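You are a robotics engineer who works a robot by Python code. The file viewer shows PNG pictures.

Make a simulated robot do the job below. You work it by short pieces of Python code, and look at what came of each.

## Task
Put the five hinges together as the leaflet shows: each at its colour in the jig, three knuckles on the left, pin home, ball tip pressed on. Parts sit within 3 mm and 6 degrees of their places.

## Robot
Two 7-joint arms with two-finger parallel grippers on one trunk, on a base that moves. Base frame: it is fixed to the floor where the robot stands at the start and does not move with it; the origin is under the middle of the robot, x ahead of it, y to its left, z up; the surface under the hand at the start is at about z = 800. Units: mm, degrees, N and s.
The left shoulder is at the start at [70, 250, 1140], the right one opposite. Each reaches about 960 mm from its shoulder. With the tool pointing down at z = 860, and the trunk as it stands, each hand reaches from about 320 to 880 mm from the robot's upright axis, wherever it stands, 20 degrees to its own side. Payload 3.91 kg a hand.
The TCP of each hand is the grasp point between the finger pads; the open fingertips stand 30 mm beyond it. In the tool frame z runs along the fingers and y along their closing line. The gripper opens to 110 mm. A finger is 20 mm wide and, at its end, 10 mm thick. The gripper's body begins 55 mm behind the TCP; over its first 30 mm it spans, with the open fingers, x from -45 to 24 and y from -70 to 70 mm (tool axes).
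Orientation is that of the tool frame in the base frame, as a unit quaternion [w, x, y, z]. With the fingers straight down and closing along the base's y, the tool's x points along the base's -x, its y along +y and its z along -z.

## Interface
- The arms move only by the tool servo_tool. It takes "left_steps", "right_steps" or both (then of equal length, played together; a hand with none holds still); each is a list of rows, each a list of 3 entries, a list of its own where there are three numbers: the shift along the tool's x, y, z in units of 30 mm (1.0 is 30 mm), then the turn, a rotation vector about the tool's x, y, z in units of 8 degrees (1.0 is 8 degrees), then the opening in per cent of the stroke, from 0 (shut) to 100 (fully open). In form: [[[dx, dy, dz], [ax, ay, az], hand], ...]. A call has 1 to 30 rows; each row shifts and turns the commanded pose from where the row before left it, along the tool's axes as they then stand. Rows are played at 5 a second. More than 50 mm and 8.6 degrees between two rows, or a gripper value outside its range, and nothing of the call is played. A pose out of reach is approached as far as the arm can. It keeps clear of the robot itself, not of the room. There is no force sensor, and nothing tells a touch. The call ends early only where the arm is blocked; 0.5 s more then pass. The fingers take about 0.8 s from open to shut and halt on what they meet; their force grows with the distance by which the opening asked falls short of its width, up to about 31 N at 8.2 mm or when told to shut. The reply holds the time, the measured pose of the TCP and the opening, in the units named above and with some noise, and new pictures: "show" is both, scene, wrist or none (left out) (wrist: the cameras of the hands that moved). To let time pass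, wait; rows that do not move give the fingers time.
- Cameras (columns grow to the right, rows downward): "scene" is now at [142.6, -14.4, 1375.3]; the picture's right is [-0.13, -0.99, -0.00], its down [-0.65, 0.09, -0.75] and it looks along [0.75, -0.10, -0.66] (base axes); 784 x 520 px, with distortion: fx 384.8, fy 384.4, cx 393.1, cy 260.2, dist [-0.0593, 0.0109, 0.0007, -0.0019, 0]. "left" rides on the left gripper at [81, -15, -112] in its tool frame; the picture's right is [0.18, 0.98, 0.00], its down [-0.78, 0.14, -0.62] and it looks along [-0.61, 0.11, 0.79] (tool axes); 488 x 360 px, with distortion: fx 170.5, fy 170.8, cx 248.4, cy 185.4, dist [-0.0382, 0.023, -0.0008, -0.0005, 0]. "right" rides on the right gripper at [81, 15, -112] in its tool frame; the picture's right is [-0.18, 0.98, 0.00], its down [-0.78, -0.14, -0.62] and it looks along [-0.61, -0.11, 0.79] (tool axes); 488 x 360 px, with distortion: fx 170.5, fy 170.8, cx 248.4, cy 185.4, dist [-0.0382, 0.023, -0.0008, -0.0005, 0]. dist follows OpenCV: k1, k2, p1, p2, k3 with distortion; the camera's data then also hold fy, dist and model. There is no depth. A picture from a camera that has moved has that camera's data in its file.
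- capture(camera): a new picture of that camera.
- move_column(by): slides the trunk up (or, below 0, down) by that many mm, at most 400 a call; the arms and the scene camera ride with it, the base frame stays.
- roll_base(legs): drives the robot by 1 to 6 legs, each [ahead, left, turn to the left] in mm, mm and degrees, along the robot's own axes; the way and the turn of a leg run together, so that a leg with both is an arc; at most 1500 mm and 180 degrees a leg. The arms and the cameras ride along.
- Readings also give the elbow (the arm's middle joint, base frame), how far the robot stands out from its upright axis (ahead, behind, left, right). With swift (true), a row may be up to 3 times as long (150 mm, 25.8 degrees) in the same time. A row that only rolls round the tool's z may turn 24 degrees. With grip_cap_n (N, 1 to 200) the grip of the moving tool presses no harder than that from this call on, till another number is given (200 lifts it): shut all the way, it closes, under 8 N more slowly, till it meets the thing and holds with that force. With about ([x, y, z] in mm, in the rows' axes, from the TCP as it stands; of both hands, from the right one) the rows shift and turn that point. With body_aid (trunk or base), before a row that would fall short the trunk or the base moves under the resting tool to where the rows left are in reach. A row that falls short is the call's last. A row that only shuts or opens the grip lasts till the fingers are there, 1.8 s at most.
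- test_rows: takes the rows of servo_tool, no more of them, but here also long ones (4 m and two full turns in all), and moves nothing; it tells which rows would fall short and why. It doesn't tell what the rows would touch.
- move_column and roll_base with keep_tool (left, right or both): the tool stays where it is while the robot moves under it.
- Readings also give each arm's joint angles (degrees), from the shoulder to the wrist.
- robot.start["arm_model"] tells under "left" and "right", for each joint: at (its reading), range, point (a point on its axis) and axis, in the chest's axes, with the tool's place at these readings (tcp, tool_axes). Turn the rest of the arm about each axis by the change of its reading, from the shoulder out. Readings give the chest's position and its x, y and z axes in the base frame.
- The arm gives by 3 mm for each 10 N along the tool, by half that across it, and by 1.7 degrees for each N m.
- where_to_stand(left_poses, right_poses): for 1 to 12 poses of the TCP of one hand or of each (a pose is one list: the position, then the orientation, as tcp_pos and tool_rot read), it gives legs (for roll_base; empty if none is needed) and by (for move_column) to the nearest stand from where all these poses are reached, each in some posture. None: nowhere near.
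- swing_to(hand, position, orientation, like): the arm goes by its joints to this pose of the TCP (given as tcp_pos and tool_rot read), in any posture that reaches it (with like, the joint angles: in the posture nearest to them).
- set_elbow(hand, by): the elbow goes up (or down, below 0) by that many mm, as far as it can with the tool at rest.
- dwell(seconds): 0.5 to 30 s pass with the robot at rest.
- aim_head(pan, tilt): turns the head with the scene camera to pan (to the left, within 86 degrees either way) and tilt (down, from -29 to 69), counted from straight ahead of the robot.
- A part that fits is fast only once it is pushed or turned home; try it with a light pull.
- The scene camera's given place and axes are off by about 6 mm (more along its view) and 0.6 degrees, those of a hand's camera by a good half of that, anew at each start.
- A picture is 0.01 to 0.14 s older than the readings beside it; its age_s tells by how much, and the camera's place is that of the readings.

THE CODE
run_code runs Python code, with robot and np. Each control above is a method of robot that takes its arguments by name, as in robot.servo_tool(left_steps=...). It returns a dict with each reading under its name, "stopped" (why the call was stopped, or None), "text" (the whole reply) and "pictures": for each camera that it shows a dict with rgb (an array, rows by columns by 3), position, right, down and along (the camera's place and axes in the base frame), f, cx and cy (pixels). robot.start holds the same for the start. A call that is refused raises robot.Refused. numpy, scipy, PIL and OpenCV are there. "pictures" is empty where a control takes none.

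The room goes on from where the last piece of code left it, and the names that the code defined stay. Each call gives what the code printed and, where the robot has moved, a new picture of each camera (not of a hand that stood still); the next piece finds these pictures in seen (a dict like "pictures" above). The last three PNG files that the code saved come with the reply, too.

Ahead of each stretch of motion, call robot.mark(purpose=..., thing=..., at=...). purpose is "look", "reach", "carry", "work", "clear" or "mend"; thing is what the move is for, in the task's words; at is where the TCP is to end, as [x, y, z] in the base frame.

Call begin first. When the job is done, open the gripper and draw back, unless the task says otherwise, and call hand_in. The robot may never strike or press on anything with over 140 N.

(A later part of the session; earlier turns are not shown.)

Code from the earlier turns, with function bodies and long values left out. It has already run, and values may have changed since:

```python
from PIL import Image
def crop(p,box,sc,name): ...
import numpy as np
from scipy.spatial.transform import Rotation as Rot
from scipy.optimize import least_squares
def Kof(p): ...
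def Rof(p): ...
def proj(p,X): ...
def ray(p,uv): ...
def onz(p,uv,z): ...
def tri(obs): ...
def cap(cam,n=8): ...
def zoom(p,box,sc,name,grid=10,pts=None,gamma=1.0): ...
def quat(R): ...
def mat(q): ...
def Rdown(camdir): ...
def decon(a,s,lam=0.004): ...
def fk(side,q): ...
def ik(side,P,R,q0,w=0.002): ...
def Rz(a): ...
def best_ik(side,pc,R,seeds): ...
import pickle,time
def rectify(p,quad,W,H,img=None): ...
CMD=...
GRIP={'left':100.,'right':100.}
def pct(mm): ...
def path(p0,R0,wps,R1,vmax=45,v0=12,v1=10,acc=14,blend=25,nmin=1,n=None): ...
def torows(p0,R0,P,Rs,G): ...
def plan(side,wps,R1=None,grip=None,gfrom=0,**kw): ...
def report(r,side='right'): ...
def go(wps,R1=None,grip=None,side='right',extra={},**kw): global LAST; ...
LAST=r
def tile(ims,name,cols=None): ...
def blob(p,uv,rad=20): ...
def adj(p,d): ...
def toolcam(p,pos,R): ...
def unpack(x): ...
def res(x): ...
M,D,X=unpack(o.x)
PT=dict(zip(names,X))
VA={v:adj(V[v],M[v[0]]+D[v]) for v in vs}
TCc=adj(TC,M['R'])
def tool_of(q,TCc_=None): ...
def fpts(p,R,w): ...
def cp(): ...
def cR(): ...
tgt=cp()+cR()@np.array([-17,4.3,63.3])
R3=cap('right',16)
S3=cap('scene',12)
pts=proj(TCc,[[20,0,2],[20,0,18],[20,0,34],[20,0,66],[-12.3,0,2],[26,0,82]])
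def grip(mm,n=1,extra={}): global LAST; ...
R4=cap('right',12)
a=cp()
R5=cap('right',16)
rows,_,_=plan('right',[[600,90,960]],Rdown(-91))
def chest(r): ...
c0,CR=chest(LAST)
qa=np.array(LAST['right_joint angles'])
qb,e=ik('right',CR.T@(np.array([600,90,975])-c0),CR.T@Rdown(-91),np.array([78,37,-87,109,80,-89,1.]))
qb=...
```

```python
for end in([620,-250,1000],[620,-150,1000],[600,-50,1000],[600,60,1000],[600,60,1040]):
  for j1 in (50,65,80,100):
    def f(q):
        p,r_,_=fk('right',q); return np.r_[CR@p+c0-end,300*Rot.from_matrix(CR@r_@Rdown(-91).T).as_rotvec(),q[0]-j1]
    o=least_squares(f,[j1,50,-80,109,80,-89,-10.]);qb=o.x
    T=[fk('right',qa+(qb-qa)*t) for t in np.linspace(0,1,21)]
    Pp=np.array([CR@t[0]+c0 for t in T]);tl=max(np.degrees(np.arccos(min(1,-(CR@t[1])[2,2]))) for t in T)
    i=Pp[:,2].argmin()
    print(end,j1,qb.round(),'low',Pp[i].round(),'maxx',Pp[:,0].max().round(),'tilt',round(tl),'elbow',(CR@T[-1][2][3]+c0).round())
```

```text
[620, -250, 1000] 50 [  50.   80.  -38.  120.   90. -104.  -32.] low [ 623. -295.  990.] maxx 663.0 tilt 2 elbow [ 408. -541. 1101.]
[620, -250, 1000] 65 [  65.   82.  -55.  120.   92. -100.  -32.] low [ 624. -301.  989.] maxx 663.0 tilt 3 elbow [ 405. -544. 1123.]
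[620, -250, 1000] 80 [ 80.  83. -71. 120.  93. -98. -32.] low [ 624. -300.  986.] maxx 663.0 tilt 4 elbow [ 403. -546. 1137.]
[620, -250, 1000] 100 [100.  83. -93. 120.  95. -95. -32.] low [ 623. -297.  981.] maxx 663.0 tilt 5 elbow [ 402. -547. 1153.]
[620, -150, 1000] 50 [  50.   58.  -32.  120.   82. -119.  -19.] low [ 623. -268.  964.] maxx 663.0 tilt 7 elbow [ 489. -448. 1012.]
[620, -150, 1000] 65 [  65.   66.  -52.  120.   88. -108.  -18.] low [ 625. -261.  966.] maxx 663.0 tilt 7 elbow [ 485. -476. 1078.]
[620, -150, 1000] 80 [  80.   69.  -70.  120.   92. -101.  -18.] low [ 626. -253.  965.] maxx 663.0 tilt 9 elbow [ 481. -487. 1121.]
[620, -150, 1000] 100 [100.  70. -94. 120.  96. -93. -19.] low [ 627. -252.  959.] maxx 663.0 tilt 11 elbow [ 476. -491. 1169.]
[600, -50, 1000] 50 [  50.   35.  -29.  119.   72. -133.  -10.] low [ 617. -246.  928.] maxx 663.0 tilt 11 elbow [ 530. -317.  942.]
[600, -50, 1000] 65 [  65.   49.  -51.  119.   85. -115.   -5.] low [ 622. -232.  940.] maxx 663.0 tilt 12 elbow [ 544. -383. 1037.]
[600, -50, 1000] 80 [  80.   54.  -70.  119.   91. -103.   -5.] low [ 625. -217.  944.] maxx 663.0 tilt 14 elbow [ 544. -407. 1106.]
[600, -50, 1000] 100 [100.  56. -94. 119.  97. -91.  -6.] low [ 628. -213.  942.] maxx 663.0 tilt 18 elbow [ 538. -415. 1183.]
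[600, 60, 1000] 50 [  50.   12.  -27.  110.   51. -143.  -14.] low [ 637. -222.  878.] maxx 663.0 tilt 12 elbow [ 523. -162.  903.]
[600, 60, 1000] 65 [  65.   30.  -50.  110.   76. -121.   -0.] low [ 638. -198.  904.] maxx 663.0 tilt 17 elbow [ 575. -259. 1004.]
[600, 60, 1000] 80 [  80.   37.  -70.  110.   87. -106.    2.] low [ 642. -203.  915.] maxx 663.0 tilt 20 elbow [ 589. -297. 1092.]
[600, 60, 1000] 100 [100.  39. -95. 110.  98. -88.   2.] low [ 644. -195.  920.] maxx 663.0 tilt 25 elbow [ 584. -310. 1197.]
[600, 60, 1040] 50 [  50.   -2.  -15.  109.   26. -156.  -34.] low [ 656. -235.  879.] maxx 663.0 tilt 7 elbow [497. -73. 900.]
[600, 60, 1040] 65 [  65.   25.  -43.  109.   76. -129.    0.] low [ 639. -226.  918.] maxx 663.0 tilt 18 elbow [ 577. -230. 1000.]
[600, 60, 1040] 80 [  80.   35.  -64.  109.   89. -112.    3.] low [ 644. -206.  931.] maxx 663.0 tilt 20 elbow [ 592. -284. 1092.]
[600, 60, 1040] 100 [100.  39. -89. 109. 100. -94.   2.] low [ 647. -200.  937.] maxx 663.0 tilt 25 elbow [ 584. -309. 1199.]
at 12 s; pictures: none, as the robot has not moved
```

```python
so,e=tri([(VA['S0'],(298.5,331.8)),(VA['L0'],(295.5,137.3)),(VA['L2'],(252,96))]);print(so,e)
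jd=PT['jNR']+PT['jFR']-PT['jNL']-PT['jFL'];JY=np.degrees(np.arctan2(jd[1],jd[0]));print(JY)
robot.mark(purpose='carry',thing='orange three-knuckle leaf',at=[595,104,935])
r=robot.swing_to(hand='right',position=[620,-150,1000],orientation=[float(x) for x in quat(Rdown(JY))],like=[85,69,-76,120,93,-99,-18])
CMD['right']=(np.array([620,-150,1000.]),Rdown(JY));LAST=r;report(r)
if not r['stopped']:
    go([[so[0],85,985],[so[0],104.5,so[2]+82+18]],blend=70)
    R6=cap('right',16);S6=cap('scene',12);L6=cap('left',12)
    zoom(decon(R6['f32'],1.0,0.002),(150,30,420,200),5.5,'a.png')
    tile([zoom(S6,(285,265,365,355),9,None),zoom(L6,(225,40,290,125),9,None)],'b.png')
```

```text
[590.21 104.09 832.96] [0.19198654630754622, 0.16900792197885878, 0.029764110200029417]
-91.03683045476605
Traceback (most recent call last):
  File "code18", line 5, in <module>
    r=robot.swing_to(hand='right',position=[620,-150,1000],orientation=[float(x) for x in quat(Rdown(JY))],like=[85,69,-76,120,93,-99,-18])
Refused: it found no way there; nothing moved
at 12 s; pictures: scene
```

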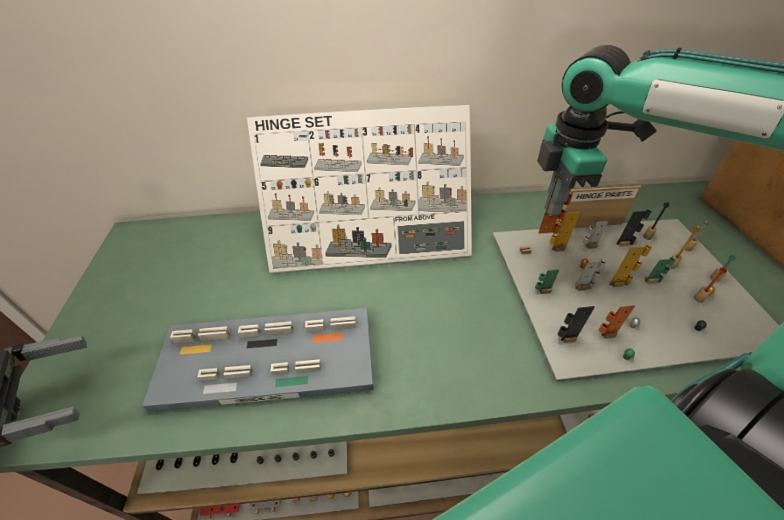

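```python
def solve_j1(end,j1,R):
    def f(q):
        p,r_,_=fk('right',q); return np.r_[CR@p+c0-end,300*Rot.from_matrix(CR@r_@R.T).as_rotvec(),q[0]-j1]
    return least_squares(f,[j1,50,-80,109,80,-89,-10.]).x
for end,j1 in(([610,-180,1020],85),([620,-250,1010],80),([620,-250,1010],55),([620,-250,1040],80)):
    qb=solve_j1(np.array(end),j1,Rdown(JY))
    try:
        r=robot.swing_to(hand='right',position=end,orientation=[float(x) for x in quat(Rdown(JY))],like=[float(x) for x in qb])
        CMD['right']=(np.array(end,float),Rdown(JY));LAST=r;report(r);break
    except robot.Refused as e: print(end,j1,qb.round(),e)
```

```text
t=16.4 right cmd [ 610. -180. 1020.] read-cmd [-0.7 -0.4  1.5] rot [ 0.    0.32 -0.18] w=1.8 elbow [459.8, -513.2, 1127.8] chest z 1137.5 q [83.6, 73.7, -70.2, 122.1, 95.9, -102.5, -19.7] stopped=None
at 16 s; pictures: scene, right
```

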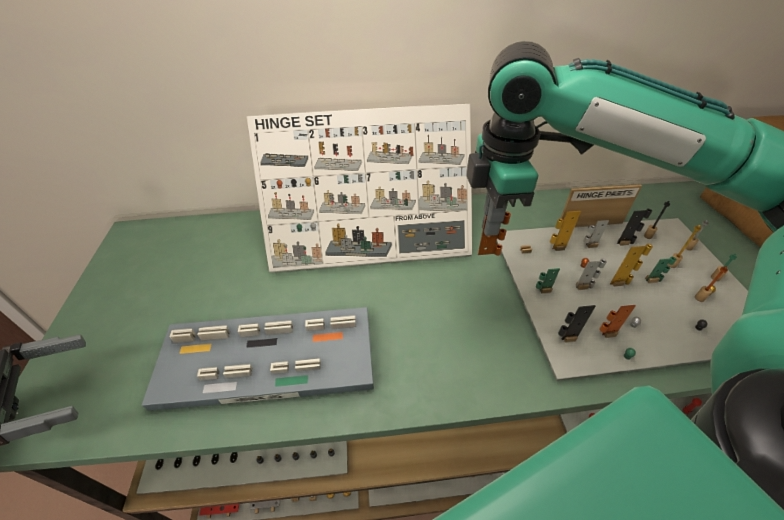

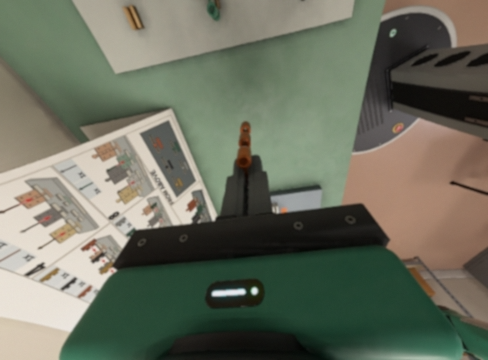

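```python
R5b=cap('right',12);S5b=cap('scene',8)
go([[so[0],95,985],[so[0]+1,105,933]],blend=70)
R6=cap('right',16);S6=cap('scene',12);L6=cap('left',12)
zoom(decon(R6['f32'],1.0,0.002),(150,30,420,200),5.5,'a.png')
tile([zoom(S6,(285,265,365,355),9,None),zoom(L6,(225,40,290,125),9,None)],'b.png')
```

```text
t=19.4 right cmd [591.21 105.   933.  ] read-cmd [-1.71  0.7   1.5 ] rot [-0.08  0.24 -0.26] w=1.8 elbow [599.6, -265.2, 1080.1] chest z 1142.3 q [79.3, 32.0, -79.1, 107.7, 82.9, -97.5, 5.9] stopped=None
at 19 s; pictures: scene, right, a.png, b.png
```

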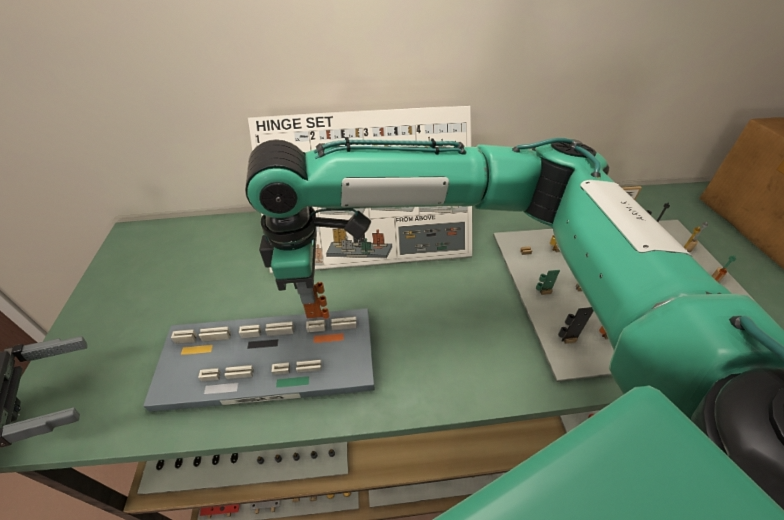

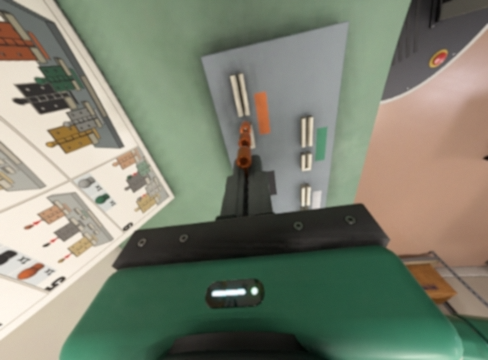

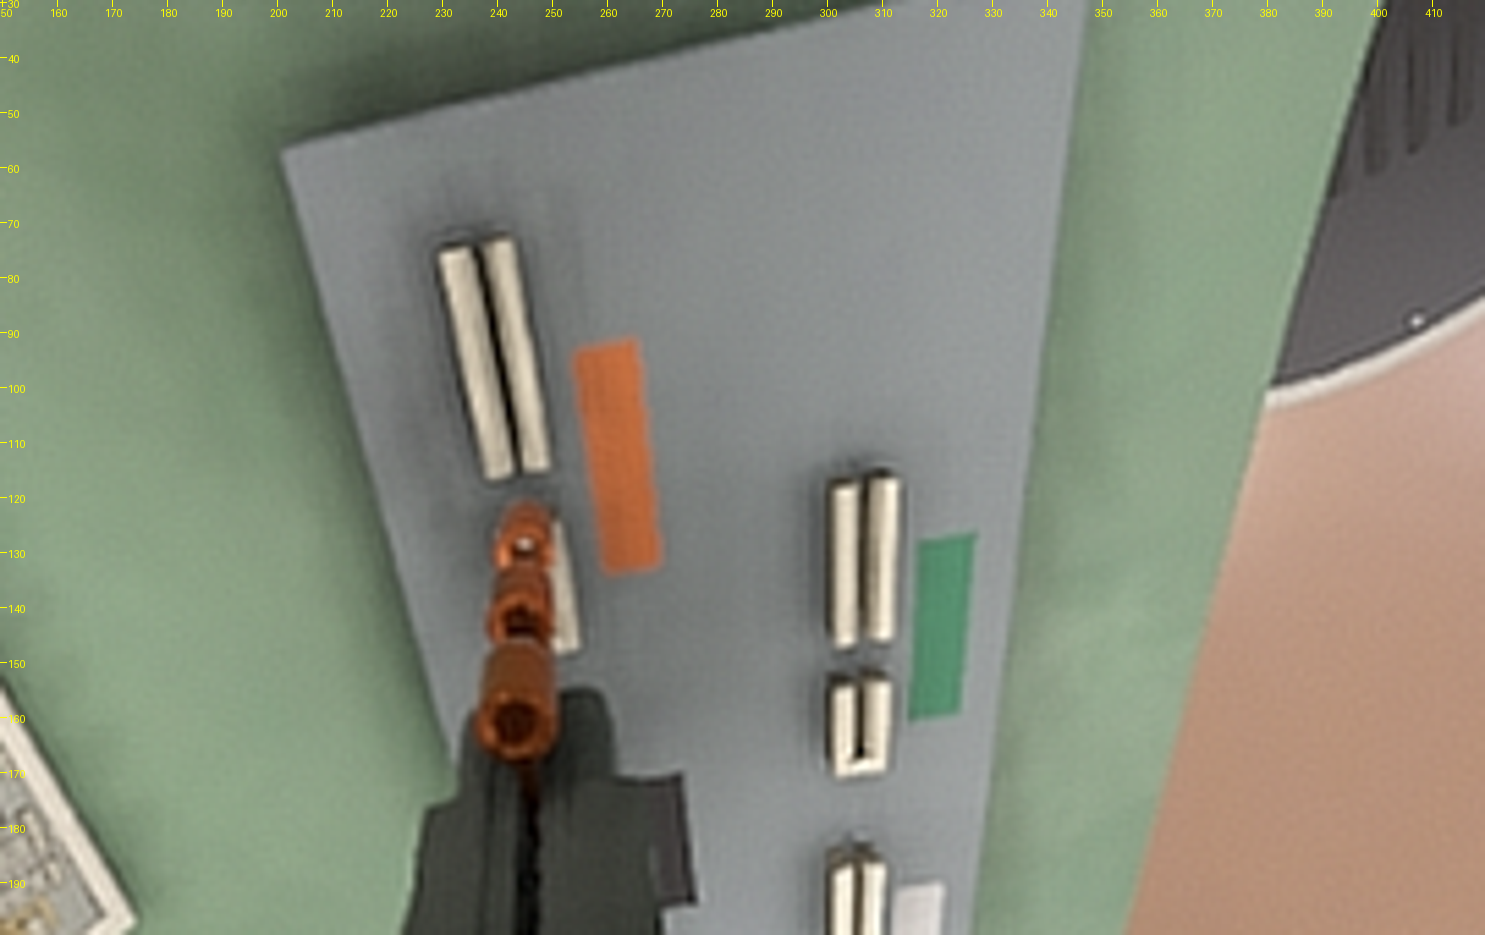

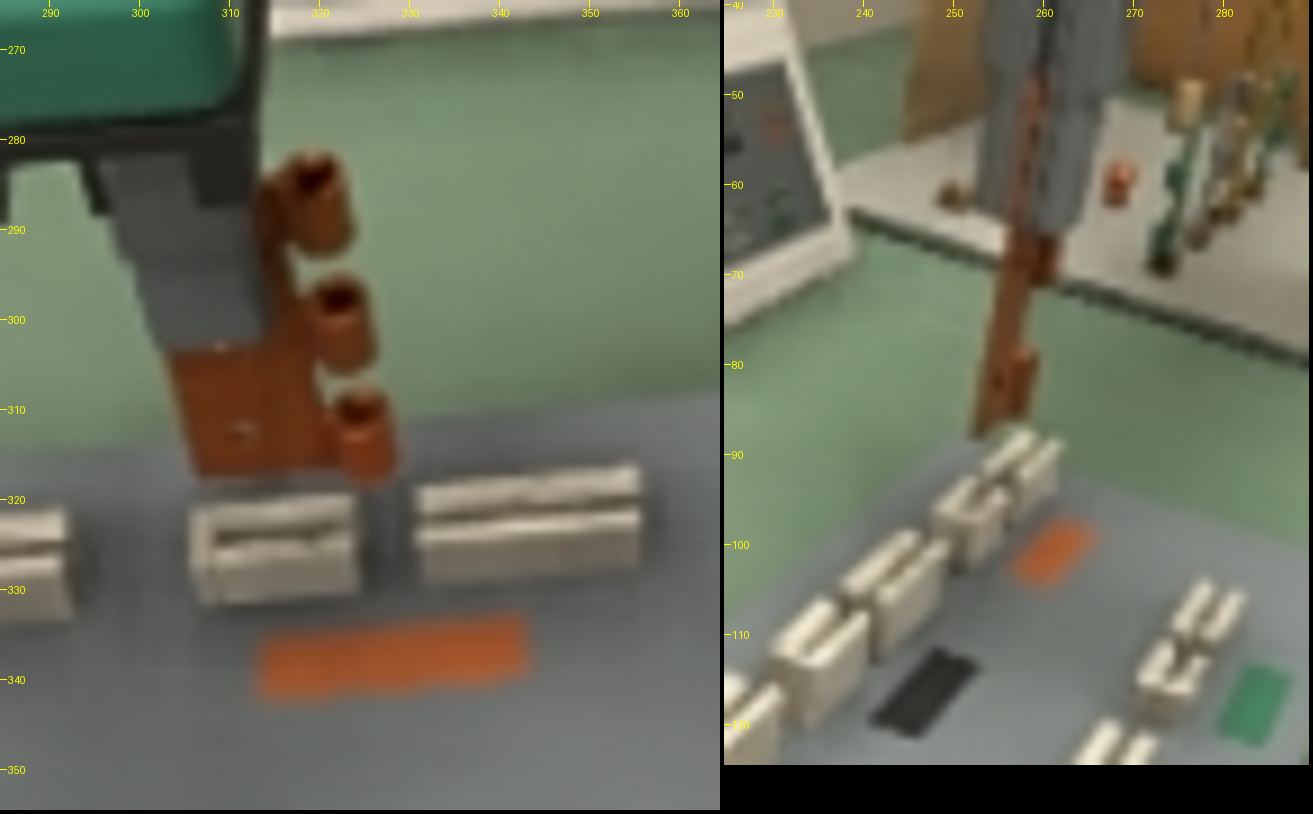

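```python
SRC=r'''
import numpy as np, cv2
from scipy.spatial.transform import Rotation as Rot
F=np.float32
def rv(v): return Rot.from_rotvec(np.radians(v)).as_matrix()
class View:
    def __init__(s,p,roi,sig,ss=3,wt=1.,hp=2.5,maskpolys=()):
        s.p=p;H,W=p['f32'].shape[:2]
        x0,y0,x1,y1=[int(round(v)) for v in roi];x0=max(0,x0);y0=max(0,y0);x1=min(W,x1);y1=min(H,y1)
        s.roi=(x0,y0,x1,y1);s.ss=ss;s.sig=sig;s.hp=hp;s.wt=wt
        s.I=p['f32'][y0:y1,x0:x1].astype(F);s.h,s.w=s.I.shape[:2]
        rng=np.random.default_rng(1);yy,xx=np.mgrid[:s.h*ss,:s.w*ss]
        u=x0-.5+(xx+((yy%ss)+rng.random(xx.shape))/ss)/ss;v=y0-.5+(yy+((ss-1-xx%ss)+rng.random(xx.shape))/ss)/ss
        K=np.array([[p['f'],0,p['cx']],[0,p['fy'],p['cy']],[0,0,1.]])
        n=cv2.undistortPointsIter(np.stack([u,v],-1).reshape(-1,1,2),K,np.array(p['dist'],float),None,None,(1,8,0)).reshape(u.shape+(2,))
        s.nx=n[...,0].astype(F);s.ny=n[...,1].astype(F)
        s.pix=((yy//ss)*s.w+xx//ss).ravel()
        s.m=np.ones((s.h,s.w),np.uint8);s.m[:2]=0;s.m[-2:]=0;s.m[:,:2]=0;s.m[:,-2:]=0
        for pl in maskpolys: cv2.fillPoly(s.m,[np.round(np.array(pl)-[x0,y0]).astype(np.int32)],0)
    def px(s,c):
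        p=s.p;x=c[:,0]/c[:,2];y=c[:,1]/c[:,2];k1,k2,p1,p2,k3=p['dist'];r2=x*x+y*y;d=1+k1*r2+k2*r2*r2
        return p['f']*(x*d+2*p1*x*y+p2*(r2+2*x*x))+p['cx'],p['fy']*(y*d+p1*(r2+2*y*y)+2*p2*x*y)+p['cy']
    def blur(s,a): return cv2.GaussianBlur(a,(0,0),s.sig) if s.sig>0.05 else a
    def high(s,a,m):
        if a.ndim==2:a=a[...,None]
        b=cv2.GaussianBlur(a*m[...,None],(0,0),s.hp).reshape(a.shape);return a-b/(cv2.GaussianBlur(m,(0,0),s.hp)+1e-4)[...,None]
SG=np.array([[a,b,c] for a in(0,1) for b in(0,1) for c in(0,1)])
def box(name,R,t,lo,hi,cuts=(),mask=False): return ('b',name,R,t,np.array(lo,float),np.array(hi,float),cuts,mask)
def cyl(name,R,t,r,z0,z1,ri=0,mask=False): return ('c',name,R,t,np.array([-r,-r,z0]),np.array([r,r,z1]),ri,mask)
def sph(name,R,t,r,zc,mask=False): return ('s',name,R,t,np.array([-r,-r,zc-r]),np.array([r,r,zc+r]),0,mask)
def render(v,Rc,pc,prims,ids):
    T=np.full(v.nx.shape,1e9,F);L=np.zeros(v.nx.shape,np.int32);A=np.zeros_like(T);B=np.zeros_like(T);ss=v.ss
    def lid(k): return ids.setdefault(k,len(ids))
    lid(('bg',0))
    for ty,name,R,t,lo,hi,ex,mask in prims:
        Q=Rc@R;o=R.T@(pc-t);c=(lo+SG*(hi-lo)-o)@Q.T
        if c[:,2].max()<5: continue
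        if c[:,2].min()>15 and np.abs(c[:,:2]/c[:,2:]).max()<2.2:
            u,w=v.px(c);mg=1.5+0.02*(u.max()-u.min()+w.max()-w.min())
            i0=max(0,int((w.min()-mg-v.roi[1])*ss));i1=min(T.shape[0],int((w.max()+mg+1-v.roi[1])*ss));j0=max(0,int((u.min()-mg-v.roi[0])*ss));j1=min(T.shape[1],int((u.max()+mg+1-v.roi[0])*ss))
            if i1<=i0 or j1<=j0: continue
            sl=(slice(i0,i1),slice(j0,j1))
        else: sl=(slice(None),slice(None))
        nx=v.nx[sl];ny=v.ny[sl];Q=Q.astype(F);o=o.astype(F)
        d=[nx*Q[0,k]+ny*Q[1,k]+Q[2,k] for k in range(3)]
        def put(hit,tt,k,a,b):
            hit=hit&(tt<T[sl])&(tt>1)
            if not hit.any():return
            np.copyto(T[sl],tt,where=hit);np.copyto(L[sl],1 if False else lid(('MASK',0) if mask else (name,k)),where=hit)
            np.copyto(A[sl],a,where=hit,casting='unsafe');np.copyto(B[sl],b,where=hit,casting='unsafe')
        with np.errstate(all='ignore'):
          if ty=='b':
            cen=((lo+hi)/2).astype(F);hf=((hi-lo)/2).astype(F)
            pls=[(np.eye(3)[k]*sg,(hi[k] if sg>0 else -lo[k])) for k in range(3) for sg in(1,-1)]+list(ex)
            for fi,(n,e) in enumerate(pls):
                g=float(n@o-e)
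                if g<=0: continue
                dn=sum(d[k]*F(n[k]) for k in range(3) if n[k]!=0);tt=F(-g)/dn
                X=[(o[k]-cen[k])+tt*d[k] for k in range(3)];hit=dn<0
                for k in range(3):
                    if fi>=6 or k!=fi//2: hit&=np.abs(X[k])<=hf[k]
                for fj,(n2,e2) in enumerate(ex):
                    if fj+6!=fi: hit&=sum(X[k]*F(n2[k]) for k in range(3))<=e2-n2@cen
                ks=[k for k in range(3) if k!=np.argmax(np.abs(n))]
                put(hit,tt,fi,X[ks[0]]/hf[ks[0]],X[ks[1]]/hf[ks[1]])
          elif ty=='c':
            r=F(hi[0]);a=d[0]**2+d[1]**2;b=o[0]*d[0]+o[1]*d[1];oo=o[0]**2+o[1]**2;s_=(o[0]*d[1]-o[1]*d[0])/np.sqrt(a)
            for k,z,ok in((0,hi[2],o[2]>hi[2]),(3,lo[2],o[2]<lo[2])):
                if ok:
                    tt=(F(z)-o[2])/d[2];x=o[0]+tt*d[0];y=o[1]+tt*d[1];q=x*x+y*y;put((q<=r*r)&(q>=ex*ex),tt,k,x/r,y/r)
            for k,rr,sg in((1,r,-1),(2,F(ex),1)):
                if rr>0:
                    tt=(-b+sg*np.sqrt(b*b-a*(oo-rr*rr)))/a;z=o[2]+tt*d[2];put((z>=lo[2])&(z<=hi[2]),tt,k,s_/rr,2*(s_/rr)**2-1)
          else:
            r=F(hi[0]);o2=o-np.array([0,0,(lo[2]+hi[2])/2],F);a=d[0]**2+d[1]**2+d[2]**2;b=o2[0]*d[0]+o2[1]*d[1]+o2[2]*d[2]
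            q=b*b-a*(o2@o2-r*r);tt=(-b-np.sqrt(q))/a;put(q>0,tt,0,(o2[2]+tt*d[2])/r,2*np.sqrt(q/a)/r-1)
    return L,A,B
def shade(v,L,A,B,C):
    if L.max()>=len(C): C=np.concatenate([C,np.repeat(C[:1],L.max()+1-len(C),0)])
    im=C[:,0][L]+C[:,1][L]*A[...,None]+C[:,2][L]*B[...,None]
    return v.blur(cv2.resize(im,(v.w,v.h),interpolation=cv2.INTER_AREA))
def fit(views,build,x0,sd,iters=5,step=None,verbose=False,prior=None,s0=5.0,dep=None):
    """build(x,name)->(Rc,pc,prims); sd: prior sd of free keys"""
    x=dict(x0);keys=list(sd);mu=dict(x0);mu.update(prior or {});out={}
    for it in range(iters+1):
        H=np.diag([1/sd[k]**2 for k in keys]);g=np.array([(mu[k]-x[k])/sd[k]**2 for k in keys]);info=[]
        for nm,v in views.items():
            ids={};L,A,B=render(v,*build(x,nm),ids);n=len(ids);N=v.h*v.w
            idx=v.pix*n+L.ravel()
            Bs=np.stack([np.bincount(idx,w_,N*n).reshape(v.h,v.w,n) for w_ in(None,A.ravel(),B.ravel())],-1).astype(F)/v.ss**2
            m=v.m.copy()
            if ('MASK',0) in ids: m&=1-cv2.dilate((Bs[:,:,ids[('MASK',0)],0]>0).astype(np.uint8),np.ones((5,5),np.uint8))
            ed=(Bs[...,0].max(2)<0.999).astype(np.uint8)
            ed|=(cv2.morphologyEx(Bs[...,0].argmax(2).astype(np.uint16),cv2.MORPH_GRADIENT,np.ones((2,2),np.uint8))>0).astype(np.uint8)
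            rad=5 if it<2 else 3
            m&=cv2.dilate(ed,cv2.getStructuringElement(cv2.MORPH_ELLIPSE,(2*rad+1,)*2));mf=m.astype(F);sel=m>0
            if sel.sum()<20: continue
            Bs=Bs.reshape(v.h,v.w,n*3);Bb=np.concatenate([v.blur(np.ascontiguousarray(Bs[...,i:i+99])) for i in range(0,n*3,99)],2)
            def hp(a): return a[sel]*0.25+0.75*np.concatenate([v.high(np.ascontiguousarray(a[...,i:i+99]),mf)[sel] for i in range(0,a.shape[2],99)],1)
            X=hp(Bb).astype(float);mean=v.I[sel].mean(0);Y=hp(v.I-mean).astype(float);lam=np.tile([1e-3,0.15,0.15],n);w=np.ones(len(X))
            for _ in range(3):
                G=np.linalg.inv((X*w[:,None]).T@X+np.diag(lam));Cc=G@((X*w[:,None]).T@Y);r=Y-X@Cc;w=1/(1+(r*r).mean(1)/s0**2)
            C=Cc.reshape(n,3,3).astype(F);rms=np.sqrt((r*r).mean());info.append(f'{nm}:{rms:.2f}')
            out[nm]=(shade(v,L,A,B,C)+mean,m,L,rms)
            if it==iters: continue
            ks=[i for i,k in enumerate(keys) if dep is None or dep(k,nm)];J=[]
            for i in ks:
                k=keys[i];h=(step or (lambda k,nm:0.4))(k,nm)*(1.8 if it==0 else 1);im=[]
                for sg in(1,-1):
                    y=dict(x);y[k]+=sg*h;im.append(shade(v,*render(v,*build(y,nm),ids),C))
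                J.append(hp((im[0]-im[1])/F(2*h)))
            if not ks: continue
            J=np.array(J,float);Xw=X*w[:,None]
            Jf=J.transpose(1,0,2).reshape(len(X),-1);Jp=(Jf-X@(G@(Xw.T@Jf))).reshape(len(X),len(ks),3).transpose(1,0,2).reshape(len(ks),-1)
            w3=np.repeat(w,3)*v.wt/(s0**2*3*4);H[np.ix_(ks,ks)]+=(Jp*w3)@Jp.T;g[ks]+=(Jp*w3)@r.ravel()
        if it==iters: break
        dx=np.linalg.solve(H,g)*(1.3 if it<iters-1 else 1);cov=np.linalg.inv(H)
        for k,e in zip(keys,dx): x[k]+=e
        if verbose: print(it,' '.join(info),'step',np.abs(dx).max().round(2))
    return x,out,(dict(zip(keys,np.sqrt(np.diag(cov)))) if iters else None)
'''
open('fitlib.py','w').write(SRC);exec(SRC)
I3=np.eye(3)
JC=np.mean([PT[n] for n in('jNL','jNR','jFR','jFL')],0);JC[2]=819.5;RJ=Rz(JY+90)
def w2j(X): return (np.array(X)-JC)@RJ
def j2w(X): return np.array(X)@RJ.T+JC
for n in('jNL','jNR','jFR','jFL','Lo','Lk','Ly','Lg','Ls'):print(n,w2j(PT[n]))
print(w2j(so))
q6=adj(R6,M['R'])
for nm,uv,z in[('oR far end',(229.3,75.3),834),('oR near end',(243,72.3),834),('oR in far',(237.8,116.5),834),('oR in near',(249.3,115),834),('oL end',(255,147.5),834),('gR',(300.6,116.8),831),('gR',(312.8,115.3),831),('gR',(301,147),831),('gL',(300.5,153),831),('gL',(310,169.8),831),('lab',(253.8,93.6),819.5),('lab',(269.6,132.4),819.5)]:print(nm,w2j(onz(q6,uv,z)[0]))
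```

```text
jNL [-73.64 173.41  -0.05]
jNR [ -74.   -173.97   -0.17]
jFR [  74.   -173.33   -0.  ]
jFL [ 73.64 173.89  -0.01]
Lo [  18.77 -104.42   -0.05]
Lk [19.35  5.46 -0.03]
Ly [ 18.78 115.27  -0.08]
Lg [-55.81 -49.5   -0.03]
Ls [-56.53  60.4   -0.02]
[ 40.63 -84.49  13.46]
oR far end [  48.03 -152.97   14.5 ]
oR near end [  33.61 -152.96   14.5 ]
oR in far [  48.34 -111.12   14.5 ]
oR in near [  34.76 -110.35   14.5 ]
oL end [ 34.69 -68.63  14.5 ]
gR [-25.12 -96.65  11.5 ]
gR [-39.51 -95.86  11.5 ]
gR [-25.64 -57.    11.5 ]
gL [-24.99 -48.17  11.5 ]
gL [-38.8  -18.21  11.5 ]
lab [  25.93 -129.23    0.  ]
lab [ 12.8  -79.73   0.  ]
at 19 s; pictures: none, as the robot has not moved
```

```python
COL='okygs'
JP=dict(pw=74.,pl=173.6,xb=41.3,xf=-32.3,lab=-22.8,lw=6.8,ll=24.8,g=1.9,t=7.1,ch=0.8,a0=7.)
for c,y,h,W in zip(COL,(-104.5,5.5,115.3,-49.5,60.4),(14.5,16.5,18.5,11,12.5),(32.3,34,36.3,29,30.5)):
    JP['y'+c]=y;JP['h'+c]=h;JP['e'+c]=W+4.3;JP['s'+c]=W+.3;JP['b'+c]=W+16
def jx(x,c): return x['xb'] if c in'oky' else x['xf']
def jig_prims(x):
    Z=np.zeros(3);P=[box('plate',I3,Z,[-x['pw'],-x['pl'],-19.5],[x['pw'],x['pl'],0])];q=0.70710678
    for c in COL:
        t=np.array([jx(x,c),x['y'+c],0]);h=x['h'+c];g=x['g'];T_=x['t'];ch=x['ch']
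        P.append(box('lab'+c,I3,t+[x['lab'],0,0],[-x['lw'],-x['ll'],0],[x['lw'],x['ll'],0.05]))
        for nm,y0,y1 in(('L',x['a0'],x['e'+c]),('R',-x['b'+c],-x['a0'])):
            P.append(box('w'+c+nm+'f',I3,t,[g,y0,0],[T_,y1,h],[(np.array([-q,0,q]),q*(h-g-ch))]))
            P.append(box('w'+c+nm+'n',I3,t,[-T_,y0,0],[-g,y1,h],[(np.array([q,0,q]),q*(h-g-ch))]))
            P.append(box('fl'+c+nm,I3,t,[-g,y0,0],[g,y1,0.05]))
        P.append(box('w'+c+'Ln',I3,t,[-g-ch,x['s'+c],0],[g+ch,x['e'+c],h]))
    return P
LH=dict(o=80,k=90,y=100,g=60,s=70)
LP={c:dict(H=LH[c],W=W,rk=rk,rb=rb,th=3.,gap=1.) for c,W,rk,rb in zip(COL,(32.3,34,36.3,29,30.5),(5.7,5.8,6,5.7,5.7),(3.2,3.3,3.5,3.2,3.2))}
def leaf_prims(name,R,t,n,d):
    # origin: knuckle axis at the bottom; z up; plate toward +y (three knuckles) or -y (two)
    H=d['H'];sg=1 if n==3 else -1;h=d['th']/2;u0=d['rk']+0.8
    ys=sorted([sg*u0,sg*d['W']]);P=[box(name+'pl',R,t,[-h,ys[0],0],[h,ys[1],H])]
    for i in((0,2,4) if n==3 else(1,3)):
        z0=i*H/5+(d['gap']/2 if i else 0);z1=(i+1)*H/5-(d['gap']/2 if i<4 else 0)
        P.append(cyl(name+'k%d'%i,R,t,d['rk'],z0,z1,d['rb']));ys=sorted([sg*(d['rk']-.5),sg*u0])
        P.append(box(name+'pl',R,t,[-h,ys[0],z0],[h,ys[1],z1]))
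    return P
def hand_prims(R,t,w,mask=True):
    P=[box('body',R,t,[-26,-66,-170],[26,66,-54],mask=True),box('body',R,t,[-46,-32,-110],[-20,32,-62],mask=True)]
    for s in(1,-1):
        for th,z1,xw in((10,30,10),(15,9,10.5),(19,-15,11)):
            ys=sorted([s*w/2,s*(w/2+th)]);P.append(box('fing%d'%s,R,t,[-xw,ys[0],-56],[xw,ys[1],z1],mask=mask))
    return P
def jcam(q): return Rof(q)@RJ,w2j(q['position'])
def dcam(Rc,pc,x,n):
    d=np.array([x[n+k] for k in('.x','.y','.z','.a','.b','.c')]);R=rv(d[3:]);pv=x.get(n+'.pv',np.zeros(3))
    return Rc@R.T,pv+R@(pc-pv)+d[:3]
D6=('.x','.y','.z','.a','.b','.c')
def roi_of(q,lo,hi,mg=6):
    X=np.array(lo)+SG*(np.array(hi)-lo);X=np.concatenate([X,(X[:,None]+X[None]).reshape(-1,3)/2]);u=proj(q,j2w(X));return (u[:,0].min()-mg,u[:,1].min()-mg,u[:,0].max()+mg,u[:,1].max()+mg)
SIG={'S':0.55,'L':0.45,'R':0.98}
GRIPMASK=[(105,268),(128,222),(368,198),(394,243),(470,360),(50,360)]
LMASK=[[(60,360),(110,215),(150,170),(186,138),(196,140),(196,165),(182,190),(305,203),(300,175),(307,156),(318,158),(360,200),(440,360)]]
QJ={'S0':VA['S0'],'S2':VA['S2'],'L0':VA['L0'],'L1':VA['L1'],'L2':VA['L2'],'R6':q6}
views={n:View(q,roi_of(q,[-74,-174,-20],[74,174,20]) if n!='R6' else(190,10,355,212),SIG[n[0]],maskpolys=LMASK if n[0]=='L' else([GRIPMASK,[(237,118),(251,118),(253,152),(263,152),(277,215),(217,215),(230,160)]] if n[0]=='R' else())) for n,q in QJ.items()}
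x=dict(JP);sd={}
for n in views:
    for k in D6:x[n+k]=0.;sd[n+k]=1.2 if k in D6[:3] else 0.12
def build(x,n): return (*dcam(*jcam(QJ[n]),x,n),jig_prims(x))
def stepf(k,n): return (0.15 if k[-2:] in('.a','.b','.c') else 0.4)*(1.5 if n[0]!='R' else 1)
dep=lambda k,n:'.' not in k or k.startswith(n+'.')
t0=time.time();x,out,sg=fit(views,build,x,sd,iters=3,step=stepf,dep=dep,verbose=True);print(time.time()-t0)
def showfit(views,out,name,sc=4,names=None,cols=2,box_=None):
    ims=[]
    for n in names or views:
        v=views[n];im,m,L,rms=out[n];s_=sc[n] if isinstance(sc,dict) else sc
        a=decon(v.p['f32'],1.0,0.003) if n[0]=='R' else v.p['rgb']
        z=np.array(zoom(a,v.roi,s_,None));Lr=cv2.resize(L,(z.shape[1],z.shape[0]),interpolation=cv2.INTER_NEAREST)
        e=(Lr!=np.roll(Lr,1,0))|(Lr!=np.roll(Lr,1,1));z2=z.copy();z2[e]=(0.45*z2[e]+0.55*np.array([0,255,255])).astype(np.uint8)
        ims+=[Image.fromarray(z2)]
    tile(ims,name,cols)
showfit(views,out,'a.png',sc=5,names=['R6','L2'])
```

```text
0 S0:9.15 S2:9.49 L0:8.14 L1:8.41 L2:9.11 R6:7.13 step 0.42
1 S0:8.93 S2:9.34 L0:8.00 L1:8.03 L2:8.93 R6:6.97 step 0.2
2 S0:9.40 S2:9.83 L0:8.40 L1:8.58 L2:9.03 R6:7.47 step 0.14
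43.821733474731445
at 19 s; pictures: a.png
```

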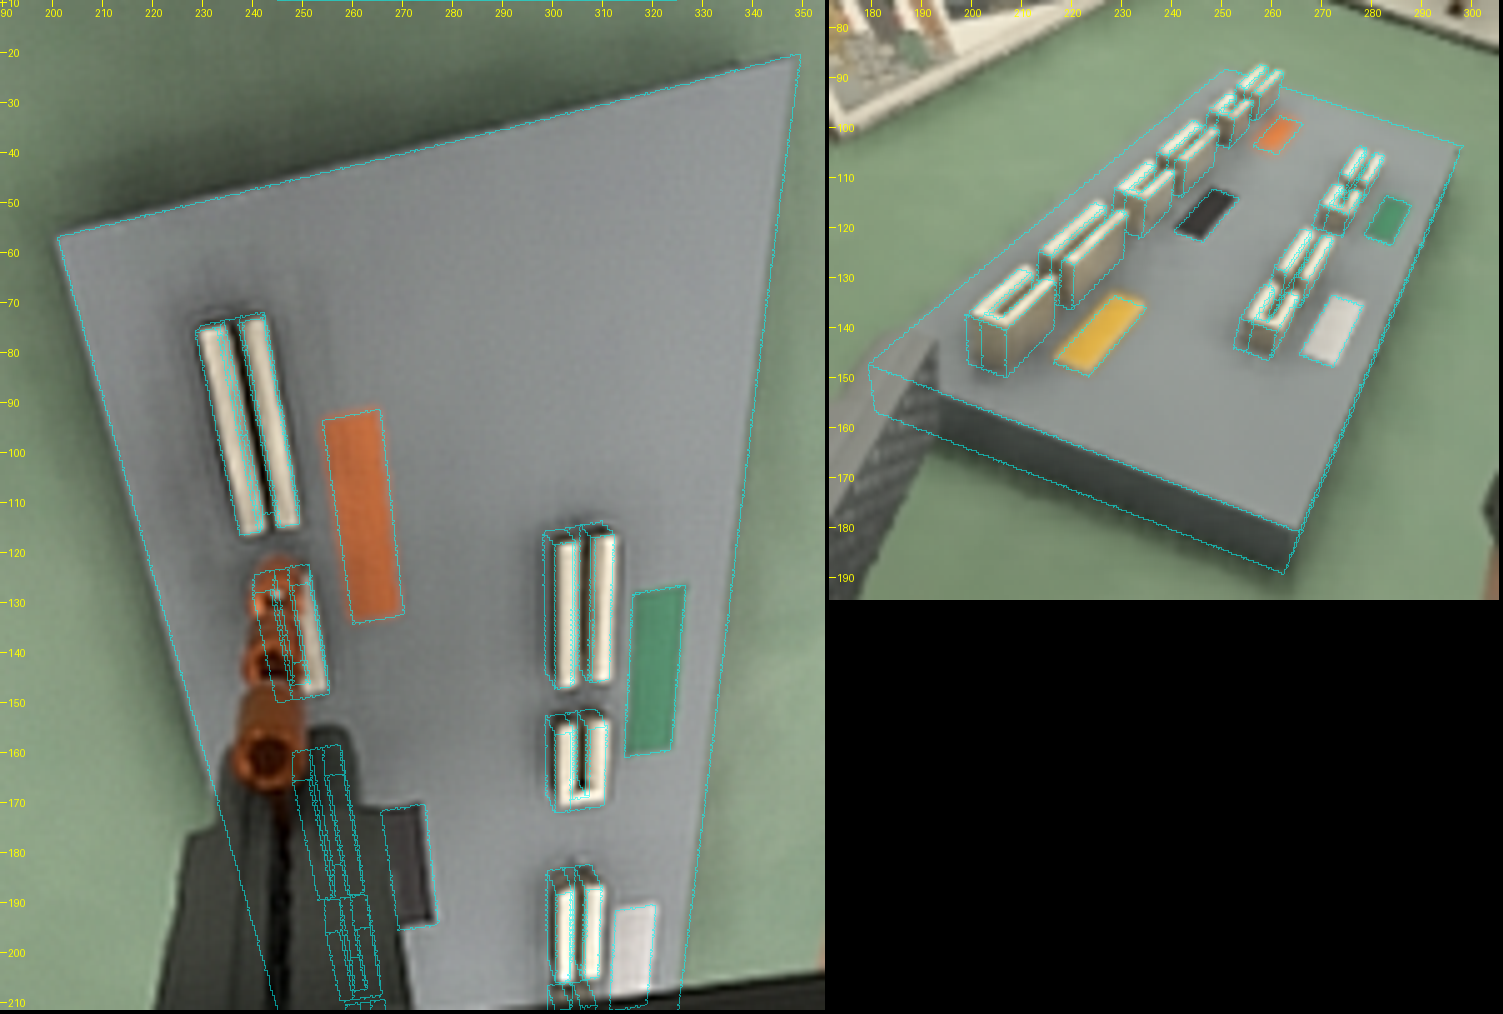

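```python
SRC=SRC.replace("a[sel]*0.25+0.75*","a[sel]*0.08+0.92*").replace("""    im=C[:,0][L]+C[:,1][L]*A[...,None]+C[:,2][L]*B[...,None]
    return v.blur(cv2.resize(im,(v.w,v.h),interpolation=cv2.INTER_AREA))""","""    im=np.stack([cv2.resize(C[:,0,k].take(L)+C[:,1,k].take(L)*A+C[:,2,k].take(L)*B,(v.w,v.h),interpolation=cv2.INTER_AREA) for k in range(3)],-1)
    return v.blur(im)""").replace("hp=2.5","hp=2.0")
exec(SRC)
def mkviews(names):
    return {n:View(QJ[n],roi_of(QJ[n],[-74,-174,-20],[74,174,20]) if n!='R6' else(190,10,355,212),SIG[n[0]],ss=3,maskpolys=LMASK if n[0]=='L' else([GRIPMASK,[(237,118),(251,118),(253,152),(263,152),(277,215),(217,215),(230,160)]] if n[0]=='R' else())) for n in names}
views=mkviews(['S2','L1','L2','R6'])
# check the blur of each camera
for n,v in views.items():
    rs=[]
    for s_ in((0.8,0.9,1.0,1.1) if n[0]=='R' else(0.0,0.4,0.55,0.7)):
        v.sig=s_;_,o_,_=fit({n:v},build,x,{},iters=0);rs.append(round(o_[n][3],2))
    print(n,rs);v.sig=SIG[n[0]]
sd={k:(0.7 if k in('g','ch') else 1.5) for k in JP}
for n in views:
    for k in D6:sd[n+k]=1.2 if k in D6[:3] else 0.12
t0=time.time();x,out,sg=fit(views,build,x,sd,iters=2,step=stepf,dep=dep,verbose=True,prior={k:0 for k in sd if '.' in k});print(time.time()-t0)
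print({k:round(x[k],2) for k in sd})
```

```text
S2 [np.float64(8.0), np.float64(7.87), np.float64(7.68), np.float64(7.94)]
L1 [np.float64(6.75), np.float64(6.45), np.float64(6.05), np.float64(6.19)]
L2 [np.float64(7.07), np.float64(6.85), np.float64(6.55), np.float64(6.63)]
R6 [np.float64(4.35), np.float64(4.24), np.float64(4.21), np.float64(4.23)]
0 S2:7.68 L1:6.26 L2:6.72 R6:4.21 step 1.04
1 S2:6.92 L1:5.51 L2:5.97 R6:3.73 step 0.34
77.03345680236816
{'pw': np.float64(74.13), 'pl': np.float64(173.84), 'xb': np.float64(40.87), 'xf': np.float64(-33.53), 'lab': np.float64(-22.45), 'lw': np.float64(6.91), 'll': np.float64(24.89), 'g': np.float64(1.46), 't': np.float64(6.88), 'ch': np.float64(1.34), 'a0': np.float64(6.32), 'yo': np.float64(-104.79), 'ho': np.float64(14.36), 'eo': np.float64(36.2), 'so': np.float64(32.48), 'bo': np.float64(48.23), 'yk': np.float64(5.03), 'hk': np.float64(16.38), 'ek': np.float64(38.18), 'sk': np.float64(34.63), 'bk': np.float64(49.92), 'yy': np.float64(114.8), 'hy': np.float64(18.41), 'ey': np.float64(39.95), 'sy': np.float64(36.66), 'by': np.float64(52.21), 'yg': np.float64(-49.8), 'hg': np.float64(11.42), 'eg': np.float64(32.04), 'sg': np.float64(28.7), 'bg': np.float64(44.46), 'ys': np.float64(59.97), 'hs': np.float64(12.92), 'es': np.float64(34.02), 'ss': np.float64(31.09), 'bs': np.float64(46.4), 'S2.x': np.float64(0.07), 'S2.y': np.float64(-0.14), 'S2.z': np.float64(-0.15), 'S2.a': np.float64(-0.05), 'S2.b': np.float64(0.15), 'S2.c': np.float64(0.04), 'L1.x': np.float64(-0.75), 'L1.y': np.float64(-1.18), 'L1.z': np.float64(0.08), 'L1.a': np.float64(-0.09), 'L1.b': np.float64(0.06), 'L1.c': np.float64(0.02), 'L2.x': np.float64(0.16), 'L2.y': np.float64(-1.02), 'L2.z': np.float64(-0.59), 'L2.a': np.float64(0.02), 'L2.b': np.float64(0.07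), 'L2.c': np.float64(0.04), 'R6.x': np.float64(-0.93), 'R6.y': np.float64(-0.07), 'R6.z': np.float64(0.49), 'R6.a': np.float64(-0.03), 'R6.b': np.float64(0.22), 'R6.c': np.float64(-0.09)}
at 19 s; pictures: none, as the robot has not moved
```

```python
def cmp(views,out,n,bx,sc):
    v=views[n];im,m,L,rms=out[n];x0,y0=v.roi[:2];sl=(slice(bx[1]-y0,bx[3]-y0),slice(bx[0]-x0,bx[2]-x0))
    mf=m.astype(np.float32);r=v.high(v.I-im,mf)*mf[...,None]
    return [Image.fromarray(np.clip(a[sl],0,255).astype(np.uint8)).resize(((bx[2]-bx[0])*sc,(bx[3]-bx[1])*sc),Image.NEAREST) for a in(v.I,im,128+4*r)]
tile(cmp(views,out,'R6',(222,65,332,175),5)+cmp(views,out,'L2',(195,100,273,155),7)+cmp(views,out,'S2',(230,312,365,352),4),'a.png',3)
```

```text
at 19 s; pictures: a.png
```

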